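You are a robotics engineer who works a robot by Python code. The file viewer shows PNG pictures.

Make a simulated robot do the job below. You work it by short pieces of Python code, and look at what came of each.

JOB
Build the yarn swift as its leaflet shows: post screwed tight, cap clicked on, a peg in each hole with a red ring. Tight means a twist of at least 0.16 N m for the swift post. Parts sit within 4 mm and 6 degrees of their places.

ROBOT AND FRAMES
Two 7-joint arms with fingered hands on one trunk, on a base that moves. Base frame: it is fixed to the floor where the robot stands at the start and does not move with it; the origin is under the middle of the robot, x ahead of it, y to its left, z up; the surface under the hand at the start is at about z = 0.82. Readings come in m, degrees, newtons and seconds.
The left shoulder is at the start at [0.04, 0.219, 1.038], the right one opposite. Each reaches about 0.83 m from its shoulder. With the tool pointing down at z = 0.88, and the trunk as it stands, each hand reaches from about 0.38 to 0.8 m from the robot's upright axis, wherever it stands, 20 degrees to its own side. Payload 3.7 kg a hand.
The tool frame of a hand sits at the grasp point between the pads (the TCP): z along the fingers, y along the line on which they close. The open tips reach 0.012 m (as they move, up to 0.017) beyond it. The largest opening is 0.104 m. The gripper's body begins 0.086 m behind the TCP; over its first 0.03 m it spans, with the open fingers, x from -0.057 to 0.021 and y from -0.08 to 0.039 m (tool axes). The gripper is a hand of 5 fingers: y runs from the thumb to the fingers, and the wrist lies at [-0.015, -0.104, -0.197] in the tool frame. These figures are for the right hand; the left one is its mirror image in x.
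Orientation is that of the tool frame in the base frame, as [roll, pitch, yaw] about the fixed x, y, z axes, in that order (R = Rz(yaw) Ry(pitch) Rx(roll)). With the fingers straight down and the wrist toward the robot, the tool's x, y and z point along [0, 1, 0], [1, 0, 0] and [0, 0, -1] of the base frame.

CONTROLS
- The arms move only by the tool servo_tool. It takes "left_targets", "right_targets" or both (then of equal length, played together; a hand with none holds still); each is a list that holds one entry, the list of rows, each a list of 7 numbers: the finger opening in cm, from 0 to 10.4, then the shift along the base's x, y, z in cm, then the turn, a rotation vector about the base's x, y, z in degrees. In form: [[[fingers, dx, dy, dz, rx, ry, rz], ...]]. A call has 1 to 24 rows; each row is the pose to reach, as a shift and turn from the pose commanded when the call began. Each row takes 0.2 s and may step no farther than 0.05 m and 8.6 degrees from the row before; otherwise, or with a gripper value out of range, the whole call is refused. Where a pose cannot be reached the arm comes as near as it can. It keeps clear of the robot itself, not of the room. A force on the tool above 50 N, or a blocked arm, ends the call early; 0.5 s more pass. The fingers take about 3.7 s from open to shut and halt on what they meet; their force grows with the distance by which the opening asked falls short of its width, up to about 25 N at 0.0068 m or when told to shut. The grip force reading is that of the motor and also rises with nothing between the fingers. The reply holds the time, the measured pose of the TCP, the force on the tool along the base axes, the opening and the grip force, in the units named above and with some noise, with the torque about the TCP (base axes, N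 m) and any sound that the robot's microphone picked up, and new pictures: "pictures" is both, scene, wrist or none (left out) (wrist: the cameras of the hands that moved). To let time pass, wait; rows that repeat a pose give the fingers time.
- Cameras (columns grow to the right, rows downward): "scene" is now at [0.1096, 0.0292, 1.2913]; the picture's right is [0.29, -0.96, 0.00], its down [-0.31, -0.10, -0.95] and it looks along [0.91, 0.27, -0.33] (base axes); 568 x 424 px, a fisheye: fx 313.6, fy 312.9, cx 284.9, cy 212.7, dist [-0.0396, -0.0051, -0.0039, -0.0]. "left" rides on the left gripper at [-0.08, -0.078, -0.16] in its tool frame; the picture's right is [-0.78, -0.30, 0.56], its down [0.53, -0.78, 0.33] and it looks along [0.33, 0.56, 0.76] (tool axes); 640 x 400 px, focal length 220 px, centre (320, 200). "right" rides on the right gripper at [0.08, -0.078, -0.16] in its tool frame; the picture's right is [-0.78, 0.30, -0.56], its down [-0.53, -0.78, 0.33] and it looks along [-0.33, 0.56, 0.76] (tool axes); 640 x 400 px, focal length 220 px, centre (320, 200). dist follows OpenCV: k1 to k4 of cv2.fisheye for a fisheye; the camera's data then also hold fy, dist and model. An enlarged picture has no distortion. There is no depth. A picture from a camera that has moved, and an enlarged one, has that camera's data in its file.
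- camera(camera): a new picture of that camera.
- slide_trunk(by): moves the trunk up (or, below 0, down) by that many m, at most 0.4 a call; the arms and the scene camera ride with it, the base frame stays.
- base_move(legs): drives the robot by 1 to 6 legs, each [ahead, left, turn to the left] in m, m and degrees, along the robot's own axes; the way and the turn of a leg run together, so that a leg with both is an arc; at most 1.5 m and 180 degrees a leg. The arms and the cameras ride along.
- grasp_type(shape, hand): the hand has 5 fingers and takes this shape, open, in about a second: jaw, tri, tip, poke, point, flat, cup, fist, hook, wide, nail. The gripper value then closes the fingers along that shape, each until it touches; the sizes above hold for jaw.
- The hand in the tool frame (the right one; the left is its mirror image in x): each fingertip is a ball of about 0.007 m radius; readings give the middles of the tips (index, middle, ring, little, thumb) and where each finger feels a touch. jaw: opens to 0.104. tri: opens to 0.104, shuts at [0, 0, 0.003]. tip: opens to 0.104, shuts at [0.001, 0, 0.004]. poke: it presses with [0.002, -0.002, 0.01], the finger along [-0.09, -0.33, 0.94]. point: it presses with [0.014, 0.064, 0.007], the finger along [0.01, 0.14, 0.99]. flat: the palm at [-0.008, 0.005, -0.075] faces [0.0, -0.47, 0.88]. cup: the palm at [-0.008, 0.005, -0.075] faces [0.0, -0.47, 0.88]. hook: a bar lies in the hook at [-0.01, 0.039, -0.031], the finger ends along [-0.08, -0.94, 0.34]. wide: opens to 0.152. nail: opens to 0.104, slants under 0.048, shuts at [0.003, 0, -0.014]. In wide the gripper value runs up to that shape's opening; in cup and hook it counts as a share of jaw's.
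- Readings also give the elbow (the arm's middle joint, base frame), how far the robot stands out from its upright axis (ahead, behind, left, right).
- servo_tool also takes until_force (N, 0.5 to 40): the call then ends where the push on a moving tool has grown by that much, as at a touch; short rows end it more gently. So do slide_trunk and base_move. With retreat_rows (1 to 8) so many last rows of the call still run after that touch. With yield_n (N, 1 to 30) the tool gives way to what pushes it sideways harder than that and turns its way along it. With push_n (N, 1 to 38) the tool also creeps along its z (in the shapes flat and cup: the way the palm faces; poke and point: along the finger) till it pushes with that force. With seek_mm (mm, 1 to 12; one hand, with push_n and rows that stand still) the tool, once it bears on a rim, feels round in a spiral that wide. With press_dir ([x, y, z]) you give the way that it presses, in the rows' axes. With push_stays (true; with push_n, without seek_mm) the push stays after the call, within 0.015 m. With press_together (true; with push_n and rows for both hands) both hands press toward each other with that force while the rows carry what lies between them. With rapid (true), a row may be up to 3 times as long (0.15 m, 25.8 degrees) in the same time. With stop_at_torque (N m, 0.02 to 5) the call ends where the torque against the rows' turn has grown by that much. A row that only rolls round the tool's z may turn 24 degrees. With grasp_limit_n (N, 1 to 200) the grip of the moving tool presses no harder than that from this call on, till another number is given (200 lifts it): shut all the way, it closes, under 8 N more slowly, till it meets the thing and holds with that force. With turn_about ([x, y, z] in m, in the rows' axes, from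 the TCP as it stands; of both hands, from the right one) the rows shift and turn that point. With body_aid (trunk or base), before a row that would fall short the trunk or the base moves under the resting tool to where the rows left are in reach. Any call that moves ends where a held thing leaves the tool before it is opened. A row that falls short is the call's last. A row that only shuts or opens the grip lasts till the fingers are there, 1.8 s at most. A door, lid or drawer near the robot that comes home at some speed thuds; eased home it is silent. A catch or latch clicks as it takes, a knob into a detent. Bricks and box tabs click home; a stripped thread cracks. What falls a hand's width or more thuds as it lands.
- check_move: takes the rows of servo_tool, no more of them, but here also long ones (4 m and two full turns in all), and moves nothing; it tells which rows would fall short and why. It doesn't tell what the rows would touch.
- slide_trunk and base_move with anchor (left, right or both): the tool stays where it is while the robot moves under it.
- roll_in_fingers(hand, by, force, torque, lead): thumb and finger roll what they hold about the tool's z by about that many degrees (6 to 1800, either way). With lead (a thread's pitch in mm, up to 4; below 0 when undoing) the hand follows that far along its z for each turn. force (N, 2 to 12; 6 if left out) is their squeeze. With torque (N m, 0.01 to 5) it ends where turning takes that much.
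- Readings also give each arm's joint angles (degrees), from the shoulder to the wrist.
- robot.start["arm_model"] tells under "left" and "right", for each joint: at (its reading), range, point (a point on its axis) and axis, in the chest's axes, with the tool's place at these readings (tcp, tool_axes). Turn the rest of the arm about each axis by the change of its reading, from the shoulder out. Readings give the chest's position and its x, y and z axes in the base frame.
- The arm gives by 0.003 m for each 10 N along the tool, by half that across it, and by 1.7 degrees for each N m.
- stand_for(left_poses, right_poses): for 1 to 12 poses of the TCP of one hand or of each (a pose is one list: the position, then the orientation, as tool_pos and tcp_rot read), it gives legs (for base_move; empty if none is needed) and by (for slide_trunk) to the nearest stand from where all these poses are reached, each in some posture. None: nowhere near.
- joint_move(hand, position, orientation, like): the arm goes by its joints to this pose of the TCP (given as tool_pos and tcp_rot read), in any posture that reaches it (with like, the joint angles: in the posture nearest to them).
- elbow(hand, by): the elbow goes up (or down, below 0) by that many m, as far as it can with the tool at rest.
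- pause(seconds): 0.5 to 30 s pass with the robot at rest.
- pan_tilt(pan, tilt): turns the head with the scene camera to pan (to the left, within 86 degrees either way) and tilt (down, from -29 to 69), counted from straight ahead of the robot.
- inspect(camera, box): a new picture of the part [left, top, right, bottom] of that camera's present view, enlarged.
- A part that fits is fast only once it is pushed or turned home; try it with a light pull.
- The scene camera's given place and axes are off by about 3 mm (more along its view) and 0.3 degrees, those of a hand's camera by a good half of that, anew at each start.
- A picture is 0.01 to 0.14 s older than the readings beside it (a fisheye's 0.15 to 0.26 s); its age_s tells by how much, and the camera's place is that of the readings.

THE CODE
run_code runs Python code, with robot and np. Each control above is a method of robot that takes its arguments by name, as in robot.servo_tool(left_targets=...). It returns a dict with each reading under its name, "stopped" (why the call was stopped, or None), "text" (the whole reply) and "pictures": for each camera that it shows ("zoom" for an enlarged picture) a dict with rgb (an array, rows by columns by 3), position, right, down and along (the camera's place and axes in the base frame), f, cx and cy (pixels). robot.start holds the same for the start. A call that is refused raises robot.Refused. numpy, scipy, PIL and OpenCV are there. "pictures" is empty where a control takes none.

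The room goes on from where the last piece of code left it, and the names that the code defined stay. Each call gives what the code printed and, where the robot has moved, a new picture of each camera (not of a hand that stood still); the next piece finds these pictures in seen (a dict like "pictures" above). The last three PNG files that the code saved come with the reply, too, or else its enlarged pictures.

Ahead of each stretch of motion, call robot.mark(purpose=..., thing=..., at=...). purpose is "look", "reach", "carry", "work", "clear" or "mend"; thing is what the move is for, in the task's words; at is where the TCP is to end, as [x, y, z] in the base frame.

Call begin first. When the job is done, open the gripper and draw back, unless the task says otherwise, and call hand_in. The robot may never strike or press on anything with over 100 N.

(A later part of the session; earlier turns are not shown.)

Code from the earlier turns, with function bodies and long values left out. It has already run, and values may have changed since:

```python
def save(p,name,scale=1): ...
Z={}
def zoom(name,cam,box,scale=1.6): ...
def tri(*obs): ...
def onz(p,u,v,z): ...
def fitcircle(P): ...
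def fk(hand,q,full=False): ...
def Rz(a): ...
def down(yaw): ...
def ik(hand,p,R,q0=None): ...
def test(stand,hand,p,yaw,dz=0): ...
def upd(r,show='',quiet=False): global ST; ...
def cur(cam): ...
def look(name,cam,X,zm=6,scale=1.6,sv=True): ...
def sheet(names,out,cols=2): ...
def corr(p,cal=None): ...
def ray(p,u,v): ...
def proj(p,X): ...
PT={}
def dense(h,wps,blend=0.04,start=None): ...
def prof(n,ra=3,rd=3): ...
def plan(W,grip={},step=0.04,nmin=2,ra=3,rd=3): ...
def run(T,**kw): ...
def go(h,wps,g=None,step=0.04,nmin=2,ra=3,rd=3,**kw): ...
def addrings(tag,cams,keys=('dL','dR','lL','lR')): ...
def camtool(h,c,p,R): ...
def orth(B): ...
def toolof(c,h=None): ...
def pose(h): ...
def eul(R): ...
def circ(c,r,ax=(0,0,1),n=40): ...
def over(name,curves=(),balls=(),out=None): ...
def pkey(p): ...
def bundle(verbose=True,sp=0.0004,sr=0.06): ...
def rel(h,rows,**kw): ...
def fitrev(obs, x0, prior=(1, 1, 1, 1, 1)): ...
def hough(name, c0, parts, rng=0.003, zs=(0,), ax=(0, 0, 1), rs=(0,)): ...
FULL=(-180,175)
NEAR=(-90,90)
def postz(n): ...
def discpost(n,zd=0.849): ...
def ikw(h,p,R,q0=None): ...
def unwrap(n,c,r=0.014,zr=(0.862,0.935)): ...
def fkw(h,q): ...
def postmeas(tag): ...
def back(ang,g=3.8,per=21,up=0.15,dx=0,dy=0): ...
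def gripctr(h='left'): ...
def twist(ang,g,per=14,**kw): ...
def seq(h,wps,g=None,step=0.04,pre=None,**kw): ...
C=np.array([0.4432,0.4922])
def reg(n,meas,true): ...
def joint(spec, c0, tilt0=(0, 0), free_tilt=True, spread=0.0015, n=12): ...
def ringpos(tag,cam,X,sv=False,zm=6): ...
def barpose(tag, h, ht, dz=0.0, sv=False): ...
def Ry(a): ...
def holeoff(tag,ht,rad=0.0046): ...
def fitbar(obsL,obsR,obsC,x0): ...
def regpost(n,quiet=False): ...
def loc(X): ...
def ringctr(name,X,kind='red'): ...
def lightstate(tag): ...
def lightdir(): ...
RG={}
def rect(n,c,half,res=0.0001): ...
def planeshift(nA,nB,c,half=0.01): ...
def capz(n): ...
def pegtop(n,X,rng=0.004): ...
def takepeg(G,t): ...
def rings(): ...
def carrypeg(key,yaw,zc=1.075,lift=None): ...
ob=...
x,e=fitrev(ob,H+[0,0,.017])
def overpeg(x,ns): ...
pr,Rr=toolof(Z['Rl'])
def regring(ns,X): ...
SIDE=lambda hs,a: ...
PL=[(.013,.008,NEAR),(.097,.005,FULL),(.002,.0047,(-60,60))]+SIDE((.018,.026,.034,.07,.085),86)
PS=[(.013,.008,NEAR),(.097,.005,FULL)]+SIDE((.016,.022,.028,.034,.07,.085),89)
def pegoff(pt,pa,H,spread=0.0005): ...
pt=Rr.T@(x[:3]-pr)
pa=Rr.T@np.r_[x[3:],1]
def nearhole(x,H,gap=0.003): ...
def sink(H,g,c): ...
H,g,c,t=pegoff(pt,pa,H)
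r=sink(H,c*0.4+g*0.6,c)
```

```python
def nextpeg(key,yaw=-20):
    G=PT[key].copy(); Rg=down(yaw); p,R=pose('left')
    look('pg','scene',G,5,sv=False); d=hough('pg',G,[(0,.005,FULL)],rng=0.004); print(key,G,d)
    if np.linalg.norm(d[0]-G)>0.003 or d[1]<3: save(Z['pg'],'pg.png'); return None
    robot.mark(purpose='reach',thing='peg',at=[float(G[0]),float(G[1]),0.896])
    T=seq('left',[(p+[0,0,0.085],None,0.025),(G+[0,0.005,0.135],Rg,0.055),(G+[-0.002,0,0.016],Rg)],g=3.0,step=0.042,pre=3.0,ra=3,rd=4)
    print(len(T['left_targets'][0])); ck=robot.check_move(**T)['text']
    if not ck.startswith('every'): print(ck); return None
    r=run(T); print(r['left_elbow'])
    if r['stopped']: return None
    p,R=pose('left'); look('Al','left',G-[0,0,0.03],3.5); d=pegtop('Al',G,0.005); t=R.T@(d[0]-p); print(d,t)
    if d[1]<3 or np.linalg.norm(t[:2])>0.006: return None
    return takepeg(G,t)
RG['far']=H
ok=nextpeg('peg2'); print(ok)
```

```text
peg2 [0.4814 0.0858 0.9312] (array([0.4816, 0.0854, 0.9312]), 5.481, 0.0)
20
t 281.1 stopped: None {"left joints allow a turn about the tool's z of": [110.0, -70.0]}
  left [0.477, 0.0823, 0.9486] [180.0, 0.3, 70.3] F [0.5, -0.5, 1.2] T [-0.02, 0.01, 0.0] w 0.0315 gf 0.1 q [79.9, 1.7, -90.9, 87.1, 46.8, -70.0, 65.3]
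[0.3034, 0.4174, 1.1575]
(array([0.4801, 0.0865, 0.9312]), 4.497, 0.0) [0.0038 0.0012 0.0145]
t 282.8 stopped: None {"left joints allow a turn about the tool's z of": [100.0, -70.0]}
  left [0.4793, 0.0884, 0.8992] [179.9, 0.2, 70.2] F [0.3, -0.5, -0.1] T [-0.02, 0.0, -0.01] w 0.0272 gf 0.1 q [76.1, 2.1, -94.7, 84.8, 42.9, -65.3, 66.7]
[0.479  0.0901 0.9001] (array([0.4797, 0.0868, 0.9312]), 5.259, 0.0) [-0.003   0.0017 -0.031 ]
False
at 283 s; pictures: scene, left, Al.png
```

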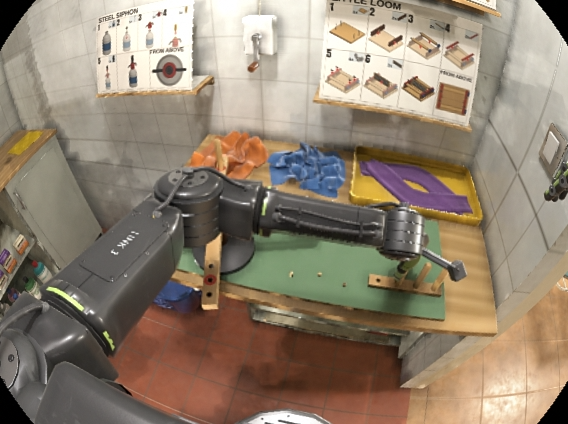

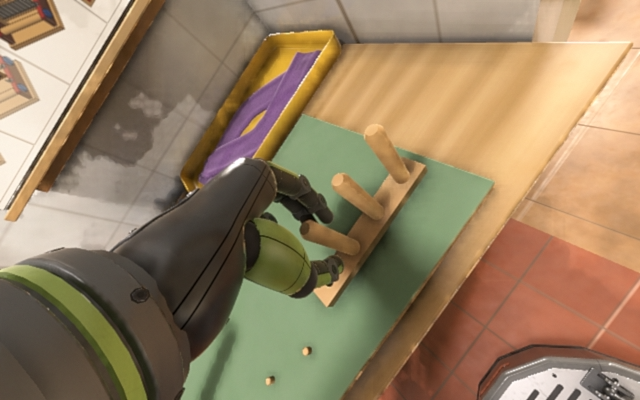

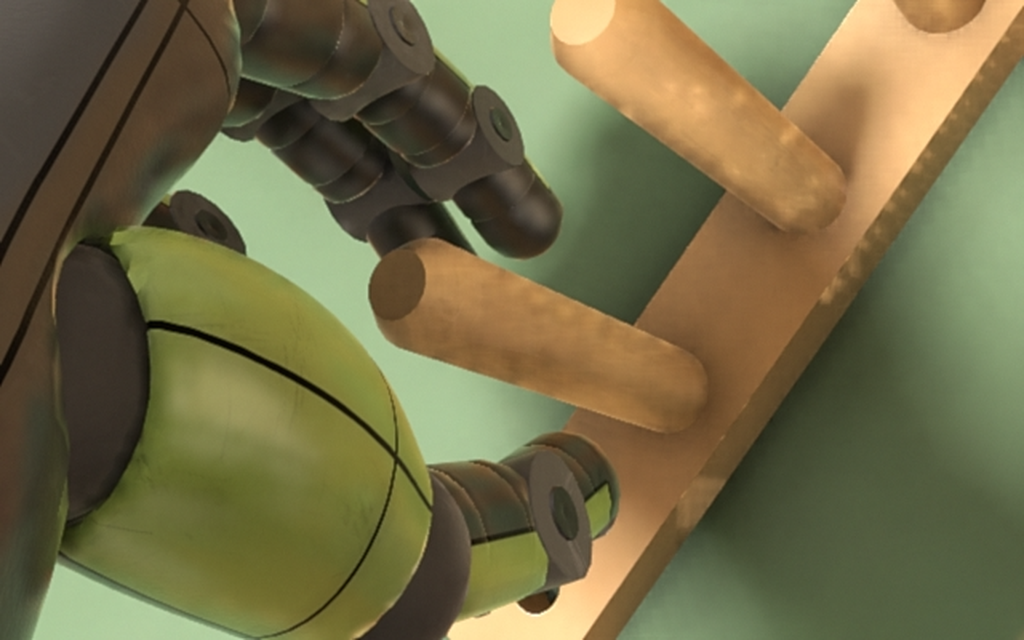

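```python
def grippeg(G,t,gain=0.85):
    p,R=pose('left'); e=R@[t[0]-0.0008,t[1]-0.001,0]*100*gain; dz=-np.clip((t[2]+0.034)*100,-.3,.3)
    r=rel('left',[[2.8,e[0]*.6,e[1]*.6,dz*.6],[2.3,e[0],e[1],dz],[0,e[0],e[1],dz],[0,e[0],e[1],dz]],grasp_limit_n=14)
    p,R=pose('left'); look('Al','left',G-[0,0,0.03],3.5); d=pegtop('Al',G,0.005); a=R.T@(d[0]-p)
    d=hough('Al',[*d[0][:2],0.8465],[(0,.008,NEAR)],rng=0.004); b=R.T@(d[0]-p); print('top',a,'foot',b)
    return sum(t is not None for t in r.get('left_touch',[]))==3,a,b
def carrypeg(key,yaw,zc=1.075):
    p,R=pose('left'); Rs=down(yaw); tg=RG[key]+[0,0,0.017]-Rs@pt
    robot.mark(purpose='carry',thing='peg',at=[float(tg[0]),float(tg[1]),1.001])
    w=[([p[0],p[1],zc],None,0.06),([tg[0],tg[1]-0.01,zc-0.01],Rs,0.03),(tg,Rs)]
    T=plan({'left':w},step=0.044,ra=5,rd=5); print(len(T['left_targets'][0])); ck=robot.check_move(**T)['text']
    if not ck.startswith('every'): print(ck); return
    r=run(T); p,R=pose('left'); print(tg,p,eul(R))
    look('Rl','left',p+R@[0,0,0.03],3.5); look('Rs','scene',RG[key]+[0,0,0.05],5)
G=PT['peg2']; p,R=pose('left'); look('Al','left',G-[0,0,0.03],3.5,sv=False); t=R.T@(pegtop('Al',G,0.005)[0]-p); print(t)
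ok,a,b=grippeg(G,t)
if ok:
    pt=np.array([0.001,0.0015,b[2]+0.0115]); carrypeg('left',-50)
```

```text
[-0.003   0.0017 -0.031 ]
t 285.2 stopped: None {'left_mean force': [-0.09, 0.3, -0.17], 'left_touch': [[-0.0029, 0.0029, 0.0034], [0.008, 0.0079, 0.0043], None, None, [0.0008, -0.0062, 0.0024]], 'right_mean force': [-0.05, 0.15, -0.12], "left joints allow a turn about the tool's z of": [100.0, -70.0]}
  left [0.4788, 0.0853, 0.8969] [180.0, 0.4, 70.3] F [-0.3, 0.1, -0.3] T [-0.02, 0.0, 0.01] w 0.008 gf 10.7 q [75.6, 1.4, -94.9, 83.9, 42.4, -65.1, 66.8]
top [-0.0011  0.0033 -0.0361] foot [0.0017 0.0007 0.0486]
22
t 290.6 stopped: None {'left_touch': [[-0.0032, 0.0032, 0.003], [0.0072, 0.0096, 0.0047], None, None, [0.0022, -0.0063, 0.0023]], "left joints allow a turn about the tool's z of": [120.0, -210.0]}
  left [0.3723, 0.6374, 1.0317] [180.0, 0.0, 39.9] F [-0.7, -0.3, -0.4] T [-0.01, -0.01, 0.01] w 0.0088 gf 9.7 q [75.2, 80.3, -69.2, 88.0, 116.3, -72.6, -53.1]
[0.3754 0.6384 1.0301] [0.3733 0.6379 1.0335] [179.99   0.03  39.92]
at 291 s; pictures: scene, left, Al.png, Rl.png, Rs.png
```

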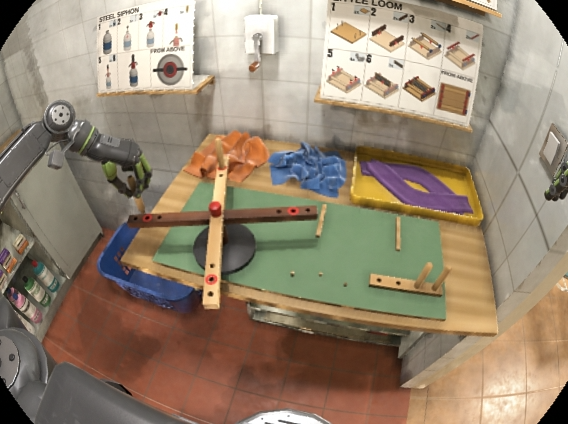

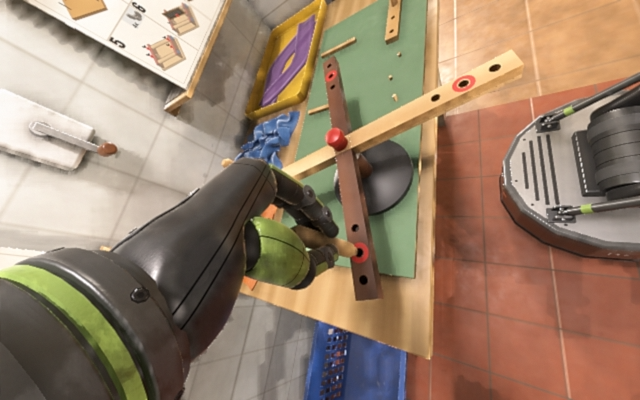

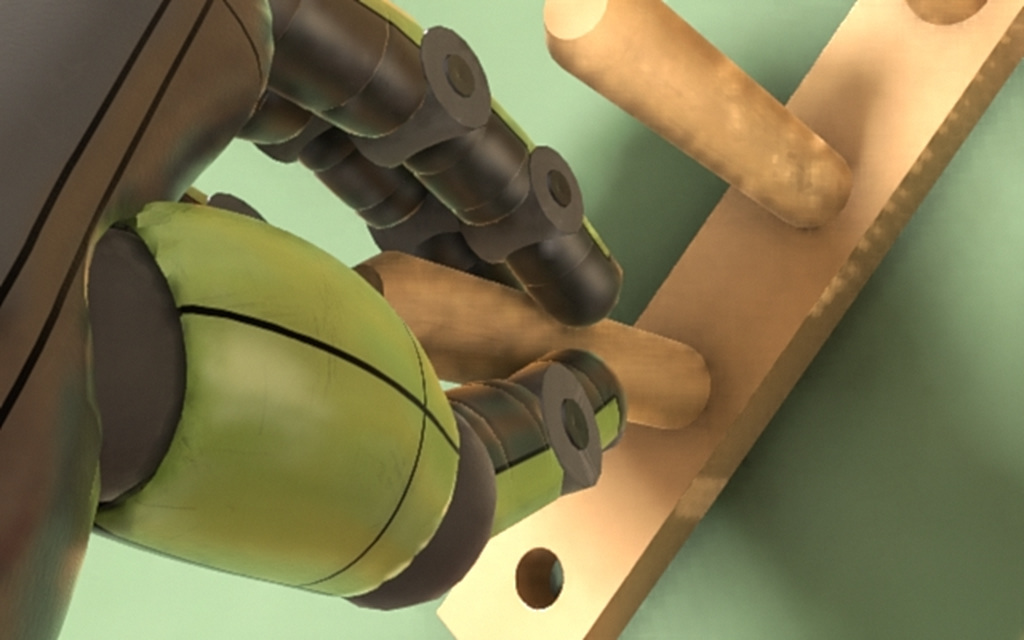

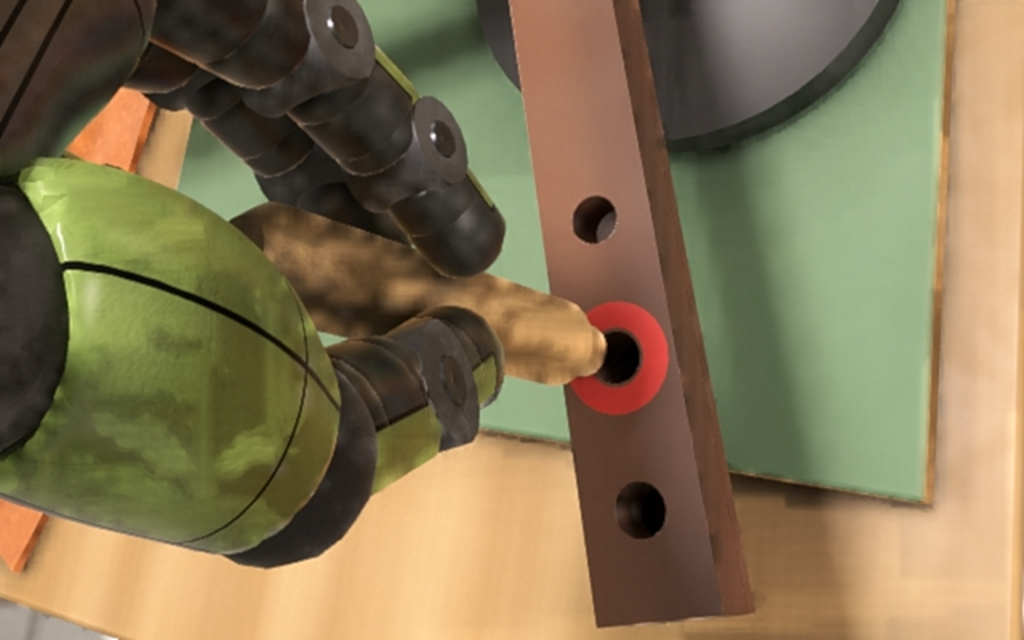

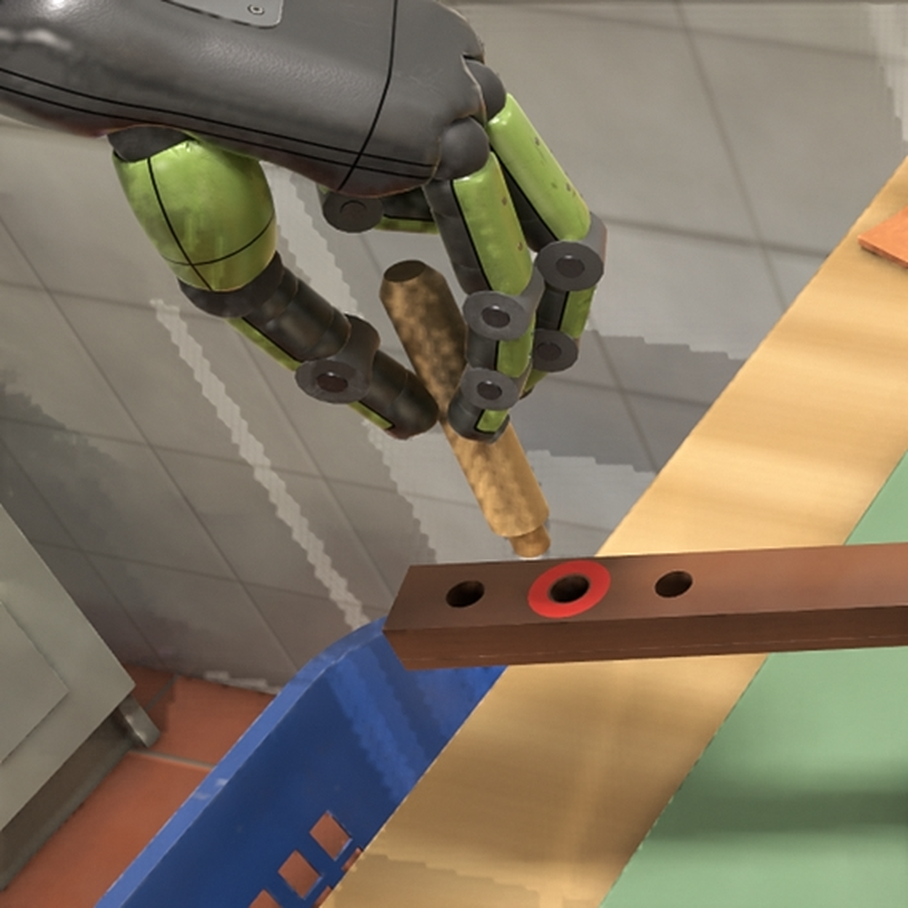

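```python
H,g,c,t=pegoff(np.array([0.002,0.001,0.061]),np.array([0.02,0,-1]),RG['left'],spread=0.001)
x=np.r_[c,t]; overpeg(x,('Sl','Ss'))
pr,Rr=toolof(Z['Sl']); pt=Rr.T@(x[:3]-pr); pa=Rr.T@np.r_[x[3:],1]; print(pt,pa)
```

```text
ring [(array([0.3771, 0.6372, 0.953 ]), 5.007, 0.0), (array([0.376 , 0.6371, 0.953 ]), 5.378, 0.0)]
by hand [-1.6286  1.2051 19.4671] by both [-3.7334  1.089  19.8646] [3.046  1.5766] 8.48
[ 0.0003 -0.0003  0.0606] [ 0.0578  0.0132 -1.    ]
at 291 s; pictures: Sl.png, Ss.png
```

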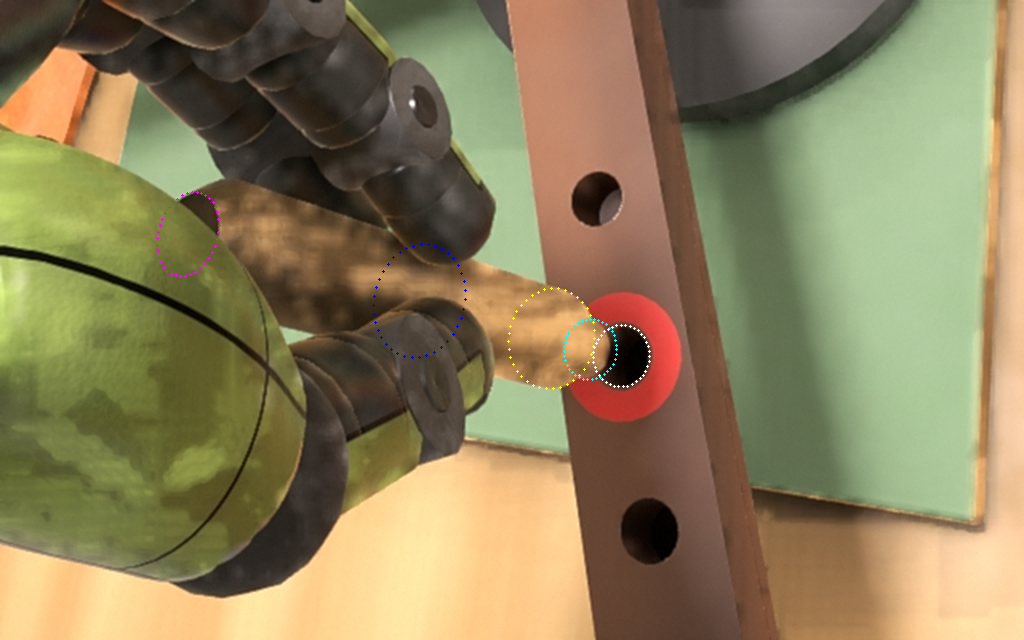

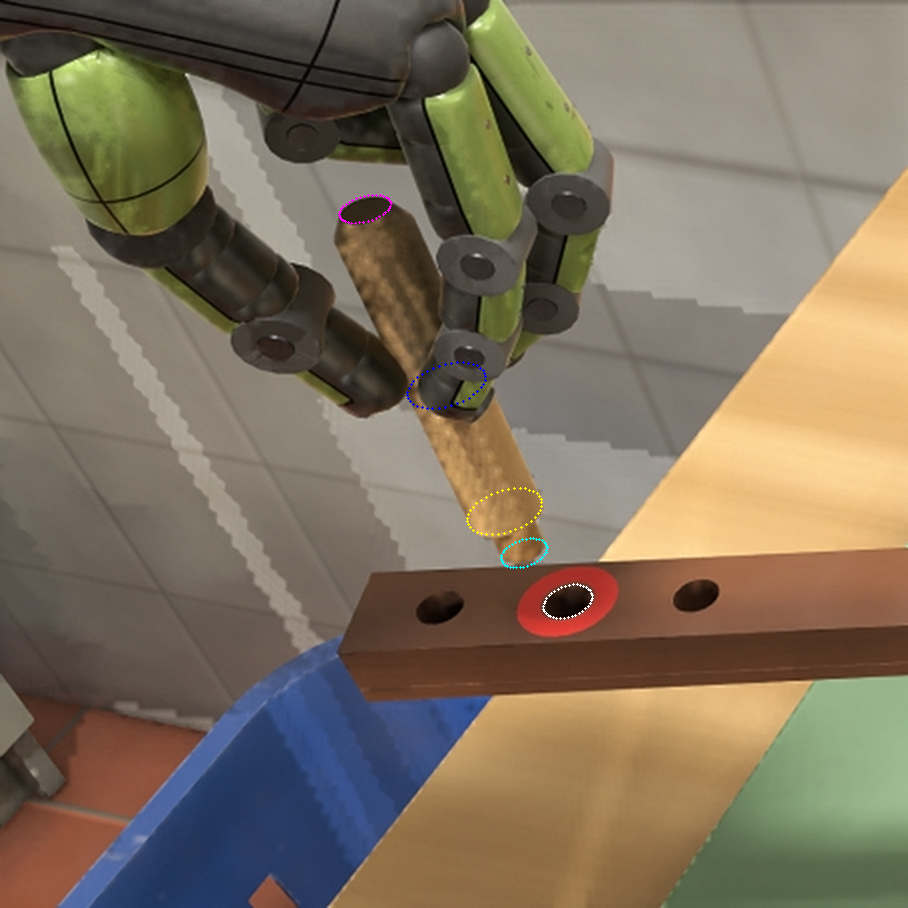

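```python
def nearhole(x,H,gap=0.003):
    p,R=pose('left'); e=(H+[0,0,gap]-x[:3])*100; w=np.degrees([x[4],-x[3]])*0.95
    return rel('left',[[0,e[0]*a,e[1]*a,e[2]*b,w[0]*a,w[1]*a] for a,b in ((.35,.15),(.8,.5),(1,.85),(1,1))],turn_about=[float(a) for a in R@pt])
def place():
    global H,g,c,t,r
    r=nearhole(x,H); H,g,c,t=pegoff(pt,pa,H)
    if np.linalg.norm((H-(g+c)/2)[:2])<0.002 and np.linalg.norm((g-c)[:2])<0.0012:
        r=sink(H,g,c); look('Tl','left',H+[0,0,0.03],5); look('Ts','scene',H+[0,0,0.04],6)
place()
```

```text
t 291.7 stopped: None {'left_touch': [[-0.0036, 0.004, 0.0027], [0.0072, 0.0093, 0.0045], None, None, [0.0021, -0.0066, 0.002]], "left joints allow a turn about the tool's z of": [130.0, -200.0]}
  left [0.3739, 0.6349, 1.0151] [178.9, -3.1, 39.8] F [0.2, 0.5, -0.4] T [-0.01, -0.05, 0.0] w 0.0088 gf 10.0 q [72.3, 82.2, -70.0, 91.1, 116.1, -66.1, -55.3]
ring [(array([0.3751, 0.6362, 0.953 ]), 4.335, 0.0), (array([0.3761, 0.6371, 0.953 ]), 4.715, 0.0)]
by hand [2.0228 0.3218 1.6342] by both [1.5292 0.1289 2.9723] [0.6505 0.5038] 7.75
t 293.8 stopped: None {'left_touch': [[-0.0034, 0.0039, 0.0032], [0.0074, 0.0075, 0.0042], None, None, [0.0021, -0.0062, 0.002]], "left joints allow a turn about the tool's z of": [130.0, -200.0]}
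  left [0.3738, 0.6351, 0.9996] [178.9, -3.0, 40.1] F [-0.7, 0.6, 0.2] T [0.0, -0.03, 0.0] w 0.0088 gf 9.5 q [70.5, 82.3, -70.7, 91.3, 116.4, -63.9, -56.5]
at 294 s; pictures: scene, left, Ss.png, Tl.png, Ts.png
```

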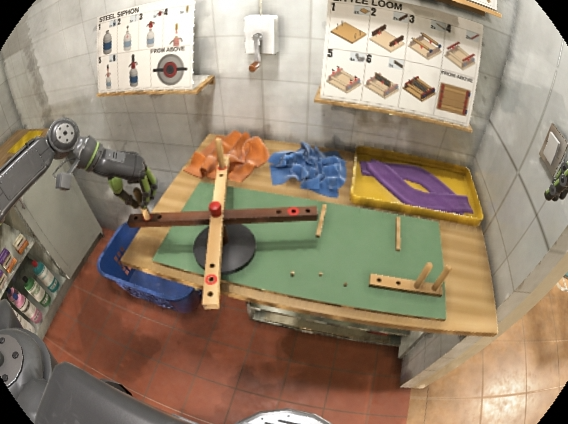

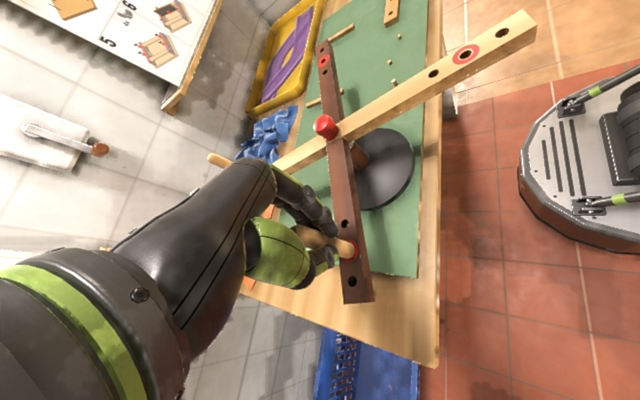

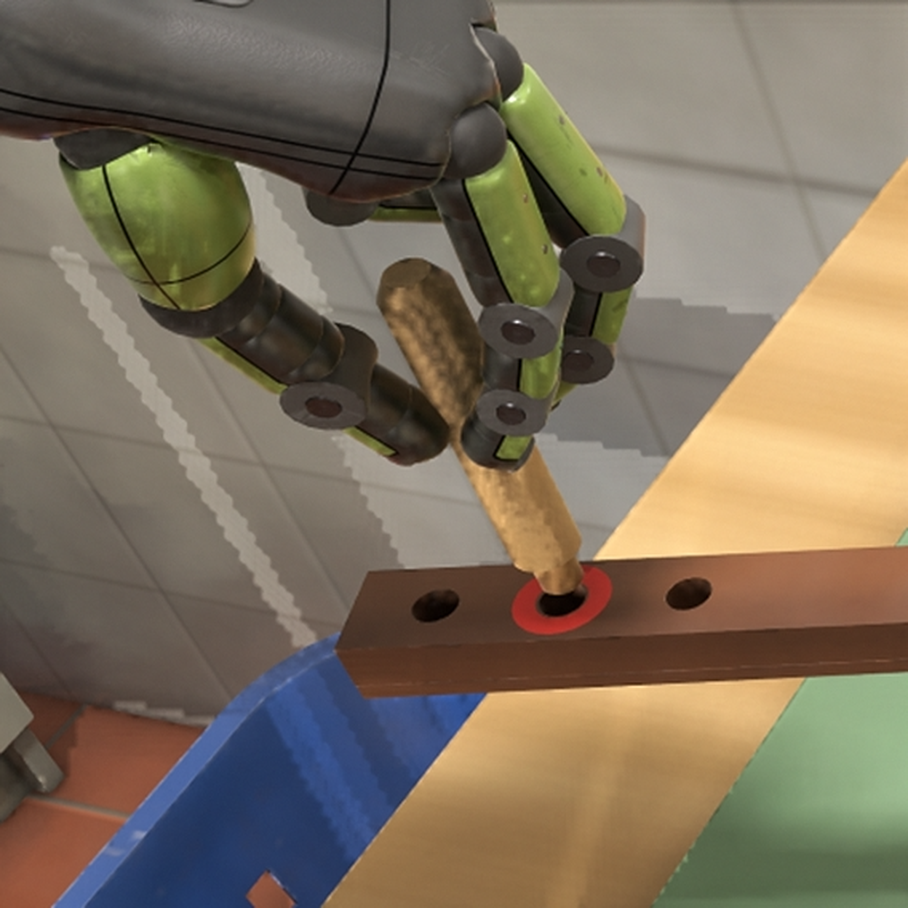

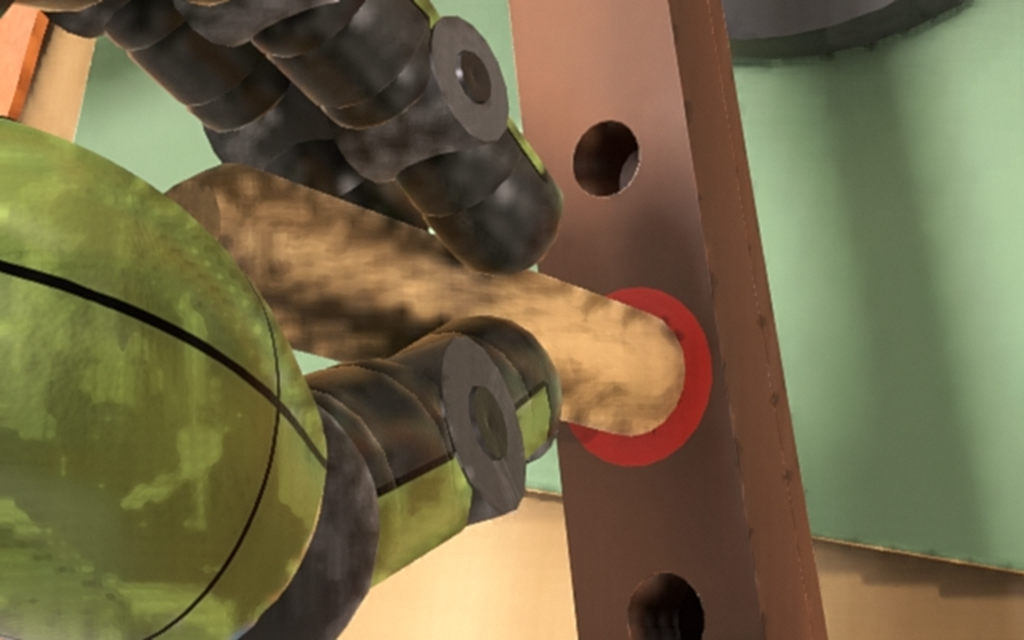

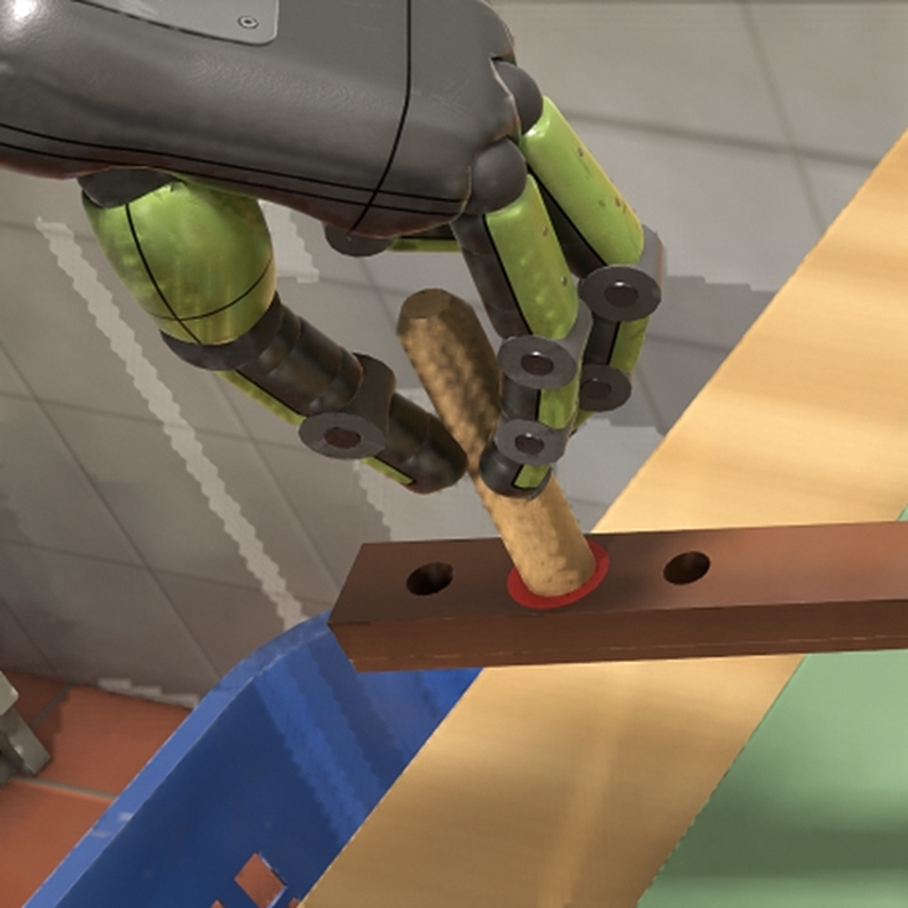

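```python
def nextpeg(key,yaw=-20):
    G=PT[key].copy(); Rg=down(yaw); p,R=pose('left')
    look('pg','scene',G,5,sv=False); d=hough('pg',G,[(0,.005,FULL)],rng=0.004); print(key,G,d)
    if np.linalg.norm(d[0]-G)>0.003 or d[1]<3: save(Z['pg'],'pg.png'); return None
    robot.mark(purpose='reach',thing='peg',at=[float(G[0]),float(G[1]),0.897])
    g0=G+[-0.0025,0.0005,0]
    T=seq('left',[(p+[0,0,0.085],None,0.025),(g0+[0,0.005,0.135],Rg,0.055),(g0+[0,0,0.016],Rg)],g=3.1,step=0.042,pre=3.1,ra=3,rd=4)
    print(len(T['left_targets'][0])); ck=robot.check_move(**T)['text']
    if not ck.startswith('every'): print(ck); return None
    r=run(T); print(r['left_elbow'])
    if r['stopped']: return None
    p,R=pose('left'); look('Al','left',G-[0,0,0.03],3.5); d=pegtop('Al',G,0.005); t=R.T@(d[0]-p); print(d,t)
    if d[1]<3 or np.linalg.norm(t[:2])>0.006: return None
    e=R@[t[0]-0.0005,t[1]-0.001,0]*100*0.4
    r=rel('left',[[2.8,e[0]*min(1,3*s),e[1]*min(1,3*s),-5.0*s] for s in prof(6,2,3)[0]])
    p,R=pose('left'); look('Al','left',G-[0,0,0.03],3.5); d=pegtop('Al',G,0.005); t=R.T@(d[0]-p); print(p,d,t); return t
RG['left']=H
r=rel('left',[[0,0,0,-.08],[0,0,0,-.15]],until_force=2.5)
t=nextpeg('peg3',-24)
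```

```text
t 294.5 stopped: None {'left_touch': [[-0.0033, 0.0044, 0.0027], [0.0069, 0.009, 0.0049], None, None, [0.0015, -0.0058, 0.0016]], "left joints allow a turn about the tool's z of": [130.0, -200.0]}
  left [0.3727, 0.6344, 0.9981] [178.9, -3.0, 40.1] F [0.0, 0.7, 0.0] T [0.0, 0.06, -0.01] w 0.0089 gf 10.0 q [70.2, 82.4, -70.7, 91.3, 116.5, -63.7, -56.7]
peg3 [0.4869 0.0412 0.9311] (array([0.4874, 0.0407, 0.9311]), 4.828, 0.0)
23
t 301.0 stopped: None {"left joints allow a turn about the tool's z of": [80.0, -50.0]}
  left [0.4869, 0.0411, 0.9464] [-179.8, -0.1, 65.8] F [0.1, 0.2, -0.7] T [0.04, 0.0, 0.0] w 0.0335 gf 0.0 q [80.9, -5.5, -91.9, 77.4, 50.1, -65.6, 59.7]
[0.3052, 0.3804, 1.1632]
(array([0.486 , 0.0422, 0.9311]), 5.015, 0.0) [ 0.0007 -0.0004  0.0153]
t 302.5 stopped: None {"left joints allow a turn about the tool's z of": [80.0, -50.0]}
  left [0.4856, 0.0412, 0.8958] [-179.8, -0.1, 65.8] F [0.5, -0.6, -0.4] T [0.0, 0.03, 0.0] w 0.0279 gf 0.0 q [74.1, -6.0, -93.0, 74.5, 43.8, -62.8, 59.5]
[0.4852 0.0418 0.8967] (array([0.4868, 0.0426, 0.9311]), 5.553, 0.0) [ 0.0014  0.0009 -0.0344]
at 303 s; pictures: scene, left, Al.png
```

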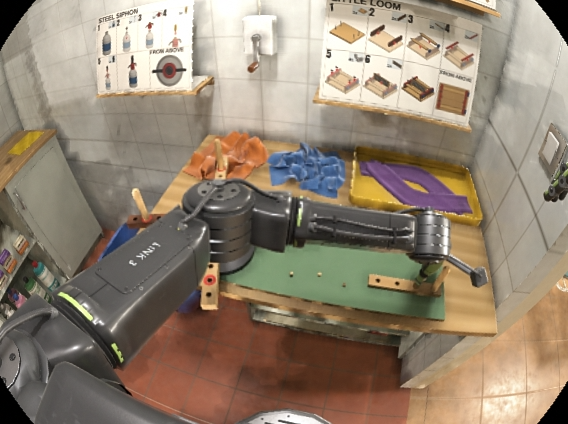

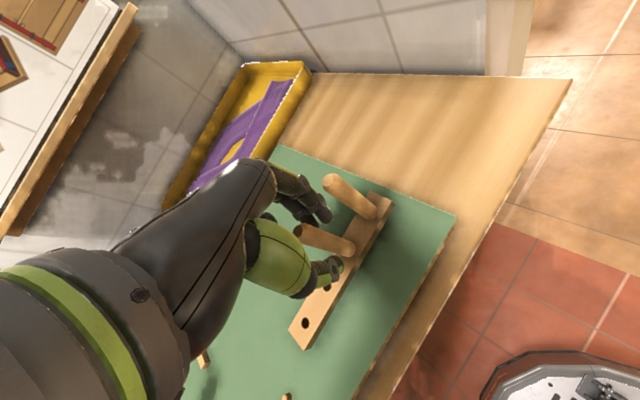

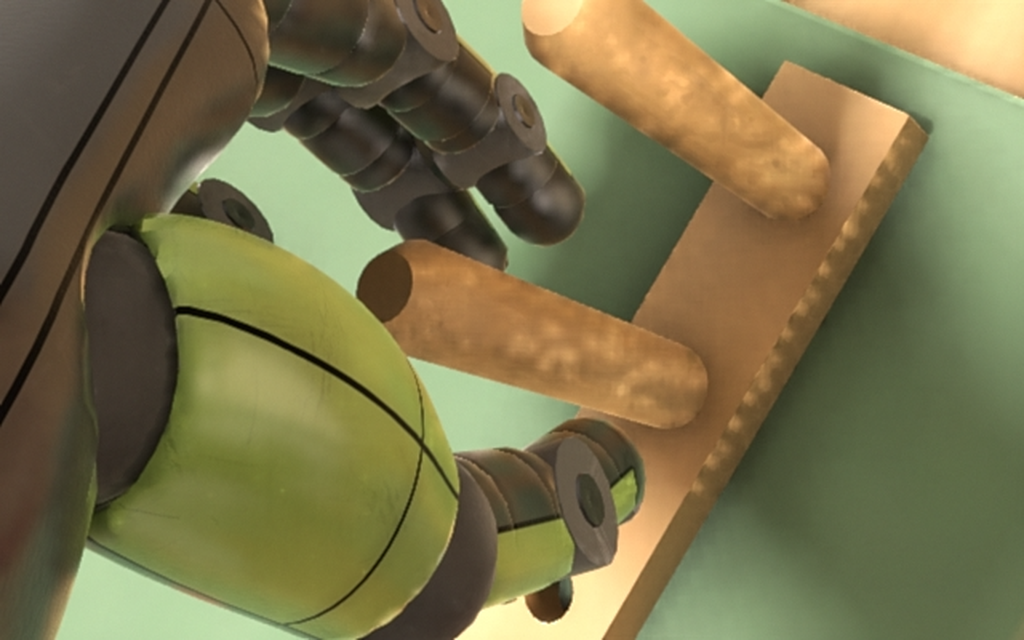

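```python
def grippeg(G,t,gain=0.85):
    p,R=pose('left'); e=R@[t[0]-0.0,t[1]-0.0016,0]*100*gain; dz=-np.clip((t[2]+0.034)*100,-.3,.3)
    r=rel('left',[[2.8,e[0]*.6,e[1]*.6,dz*.6],[2.3,e[0],e[1],dz],[0,e[0],e[1],dz],[0,e[0],e[1],dz]],grasp_limit_n=11)
    p,R=pose('left'); look('Al','left',G-[0,0,0.03],3.5,sv=False); d=pegtop('Al',G,0.005); a=R.T@(d[0]-p)
    d=hough('Al',[*d[0][:2],0.8465],[(0,.008,NEAR)],rng=0.004); b=R.T@(d[0]-p); print('top',a,'foot',b)
    return sum(t is not None for t in r.get('left_touch',[]))==3,a,b
ok,a,b=grippeg(PT['peg3'],t)
if ok:
    pt=np.array([0.0005,0.0012,b[2]+0.0115]); RG['right']=np.r_[2*C-RG['left'][:2]+[0,-.001],0.953]; carrypeg('right',-65,zc=1.06)
```

```text
t 304.8 stopped: None {'left_mean force': [0.11, -0.19, 0.17], 'left_touch': [[-0.0057, 0.0067, 0.0032], [0.0061, 0.0079, 0.0043], None, None, [0.0005, -0.0077, 0.0021]], 'right_mean force': [0.04, -0.01, -0.24], "left joints allow a turn about the tool's z of": [80.0, -50.0]}
  left [0.484, 0.0427, 0.8971] [-179.8, -0.1, 65.8] F [0.2, 0.0, 1.0] T [0.03, -0.02, 0.04] w 0.0107 gf 7.5 q [74.2, -5.9, -93.0, 74.8, 43.8, -62.9, 59.6]
top [ 0.0012 -0.0006 -0.0338] foot [0.0008 0.0018 0.0507]
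16
t 308.3 stopped: None {'left_touch': [[-0.0048, 0.007, 0.0029], [0.0056, 0.0067, 0.0032], None, None, [-0.0003, -0.0071, 0.002]], "left joints allow a turn about the tool's z of": [70.0, -210.0]}
  left [0.5077, 0.3469, 1.0324] [179.9, 0.0, 25.3] F [0.0, 0.8, -0.2] T [0.01, 0.02, 0.0] w 0.0105 gf 7.5 q [79.7, 37.3, -70.2, 82.2, 98.3, -69.5, -30.8]
[0.5099 0.3476 1.0322] [0.5091 0.3463 1.0322] [179.94  -0.    25.16]
at 308 s; pictures: scene, left, Rl.png, Rs.png
```

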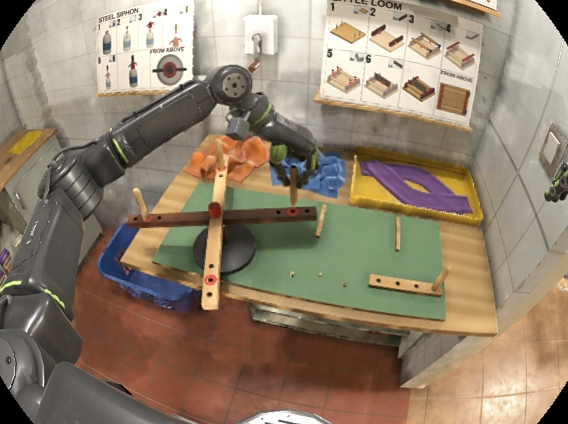

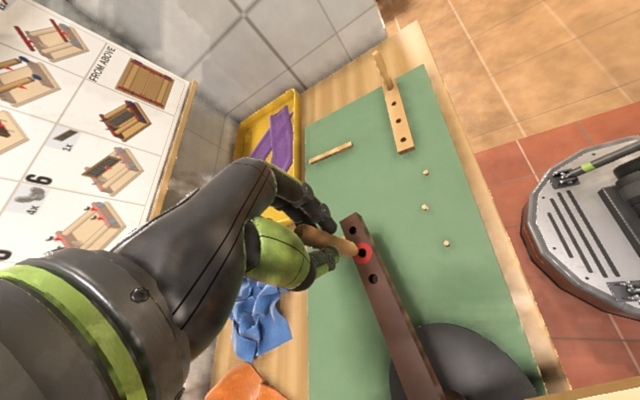

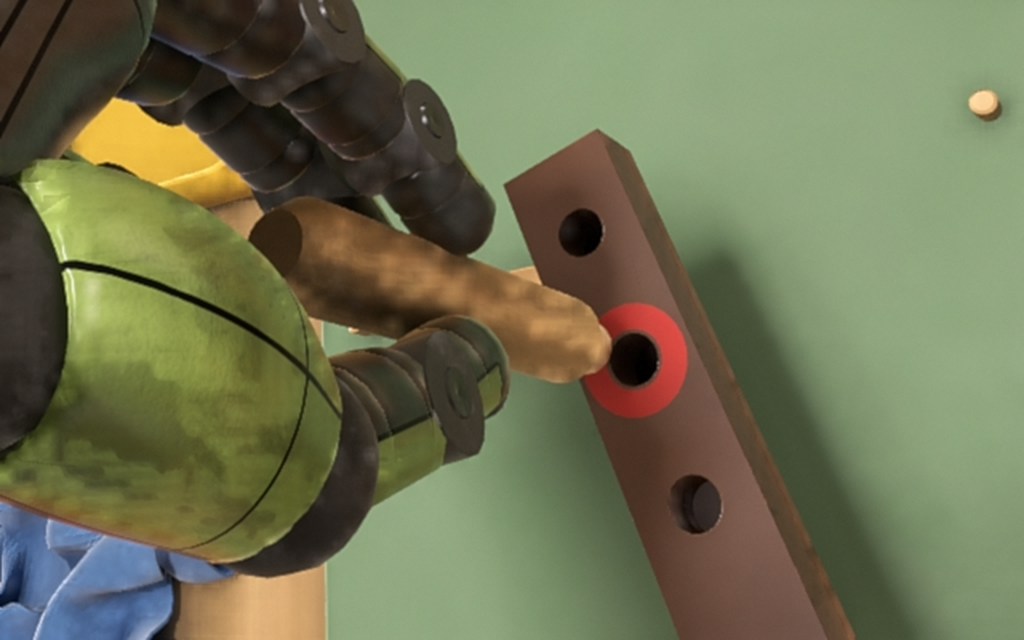

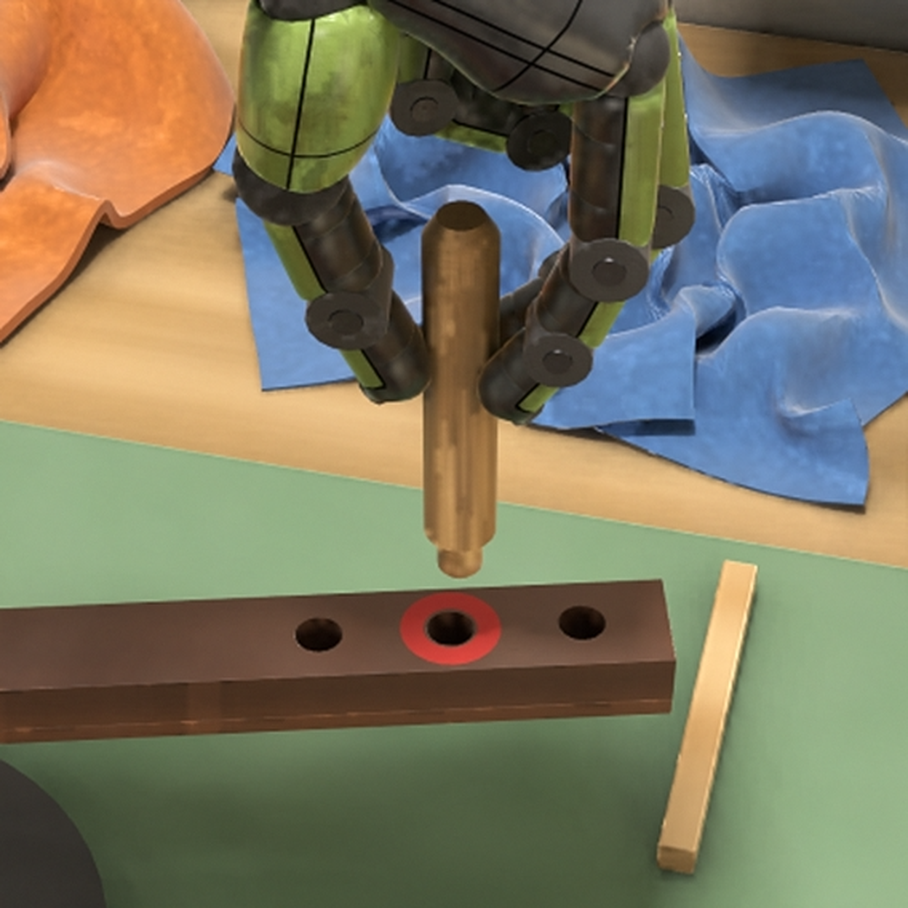

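```python
print(tri(('Rl',635,359),('Rs',450,628)))
H,g,c,t=pegoff(np.array([0.0005,0.001,0.061]),np.array([0.0,0,-1]),onz('Rs',450,628,0.953),spread=0.001)
x=np.r_[c,t]; pr,Rr=toolof(Z['Sl']); pt=Rr.T@(x[:3]-pr); pa=Rr.T@np.r_[x[3:],1]; print(pt,pa)
if np.linalg.norm(g-c)<0.003 and np.linalg.norm(t)<0.05: place()
else: overpeg(x,('Sl','Ss'))
```

```text
(array([0.5076, 0.3452, 0.9543]), array([0.4062, 0.4062]))
ring [(array([0.5082, 0.3453, 0.953 ]), 4.871, 0.0), (array([0.5091, 0.3453, 0.953 ]), 5.003, 0.0)]
by hand [ 1.8401  0.2832 18.1897] by both [ 2.9466 -0.6413 17.1053] [0.954  1.0646] 8.26
[0.0011 0.0023 0.0621] [ 0.023  -0.0087 -1.    ]
t 309.6 stopped: None {'left_touch': [[-0.0048, 0.0049, 0.0042], [0.0063, 0.0067, 0.0043], None, None, [0.001, -0.0085, 0.0028]], "left joints allow a turn about the tool's z of": [80.0, -220.0]}
  left [0.5058, 0.3476, 1.017] [-179.6, -1.5, 25.3] F [0.0, -0.2, 0.8] T [0.0, 0.02, 0.0] w 0.0095 gf 9.6 q [78.1, 38.3, -70.9, 84.6, 95.9, -67.6, -30.3]
ring [(array([0.5069, 0.3466, 0.953 ]), 3.815, 0.0), (array([0.509 , 0.3456, 0.953 ]), 3.932, 0.0)]
by hand [0.9881 1.9882 1.2551] by both [-0.4624  4.0355  0.8067] [-0.8362 -1.2078] 9.56
at 310 s; pictures: scene, left, Sl.png, Ss.png
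```

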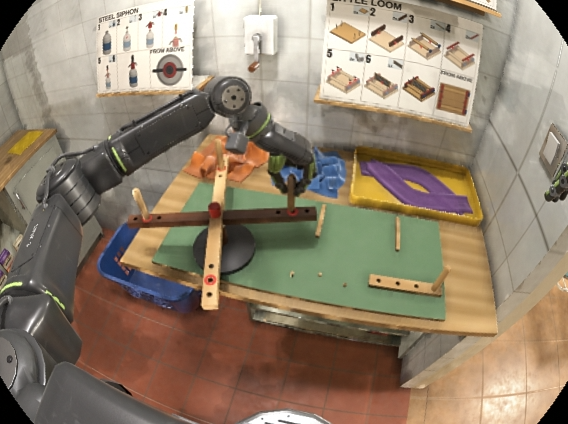

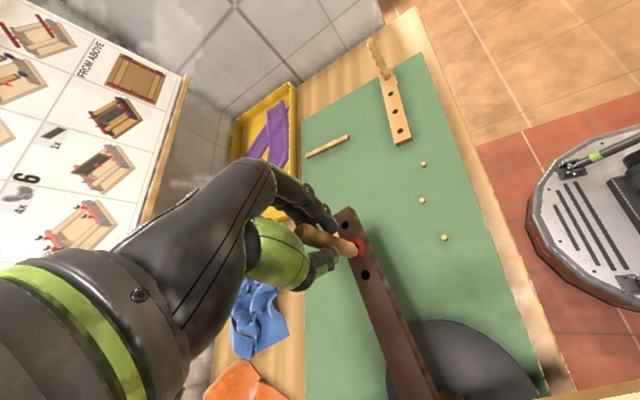

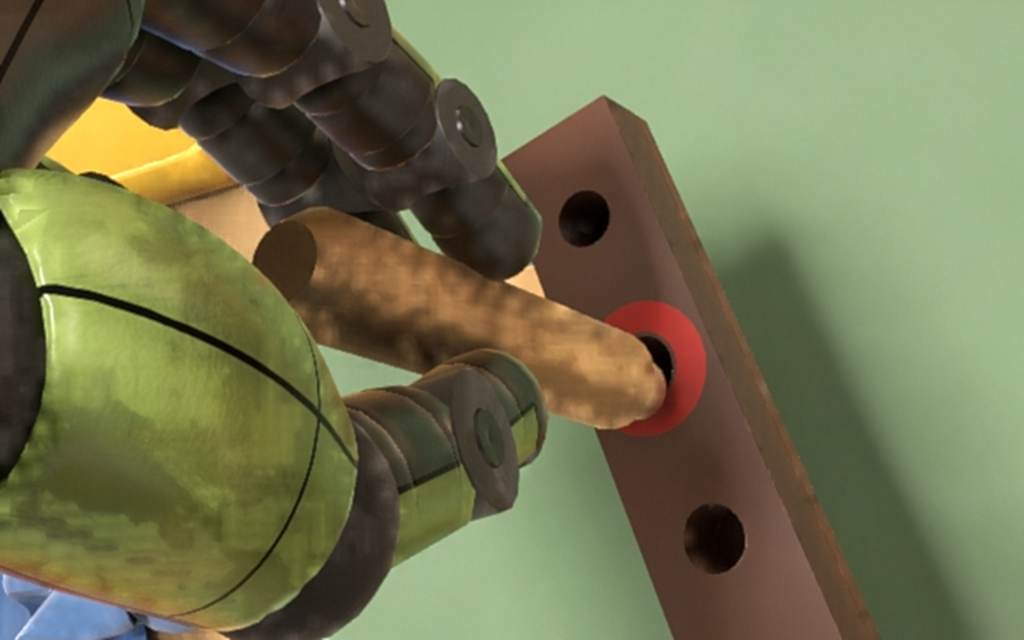

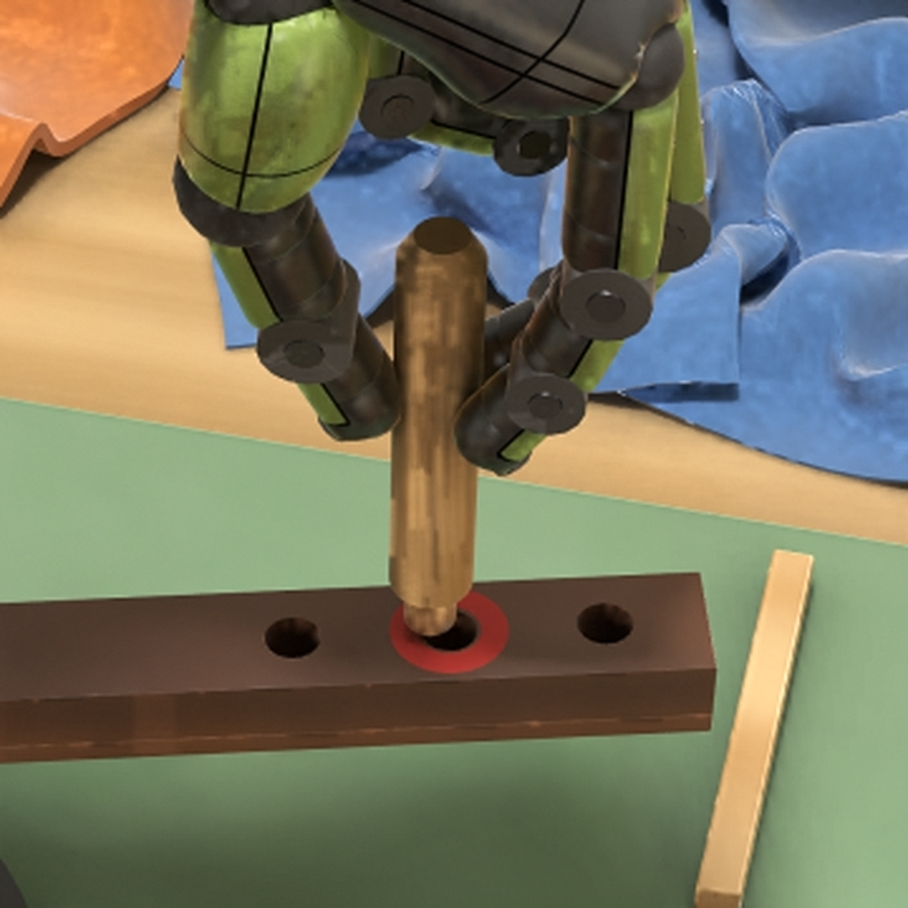

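```python
pr,Rr=toolof(Z['Sl']); pt=Rr.T@(c-pr); pa=Rr.T@np.r_[t,1]
H,g,c,t=pegoff(pt,pa,H)
p,R=pose('left'); e=(H-c)*100; w=np.degrees([t[1],-t[0]])*0.7
r=rel('left',[[0,e[0]*a,e[1]*a,0.08,w[0]*a,w[1]*a] for a in (.35,.75,.95,.95)],turn_about=[float(a) for a in R@pt])
H,g,c,t=pegoff(pt,pa,H)
if np.linalg.norm((H-(g+c)/2)[:2])<0.002 and np.linalg.norm((g-c)[:2])<0.0012:
    r=sink(H,g,c); look('Tl','left',H+[0,0,0.03],5); look('Ts','scene',H+[0,0,0.04],6)
```

```text
ring [(array([0.5069, 0.3465, 0.953 ]), 3.712, 0.0), (array([0.509 , 0.3455, 0.953 ]), 4.033, 0.0)]
by hand [-0.4624  4.0855  0.8067] by both [-0.5851  4.0579  1.0114] [-0.9268 -1.1285] 9.46
t 310.6 stopped: None {'left_touch': [[-0.0049, 0.0057, 0.004], [0.0047, 0.0075, 0.0037], None, None, [0.0002, -0.0067, 0.0016]], "left joints allow a turn about the tool's z of": [80.0, -210.0]}
  left [0.5074, 0.3438, 1.0168] [180.0, -0.8, 25.5] F [-0.4, 0.0, 0.1] T [0.03, 0.01, 0.03] w 0.0094 gf 11.1 q [78.1, 37.6, -70.7, 83.7, 96.4, -67.7, -30.4]
ring [(array([0.5092, 0.346 , 0.953 ]), 3.905, 0.0), (array([0.5089, 0.3454, 0.953 ]), 4.08, 0.0)]
by hand [-0.1355 -0.016   3.356 ] by both [-1.2782 -0.6614  2.8228] [ 0.2987 -0.2433] 9.68
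at 311 s; pictures: scene, left, Sl.png, Ss.png
```

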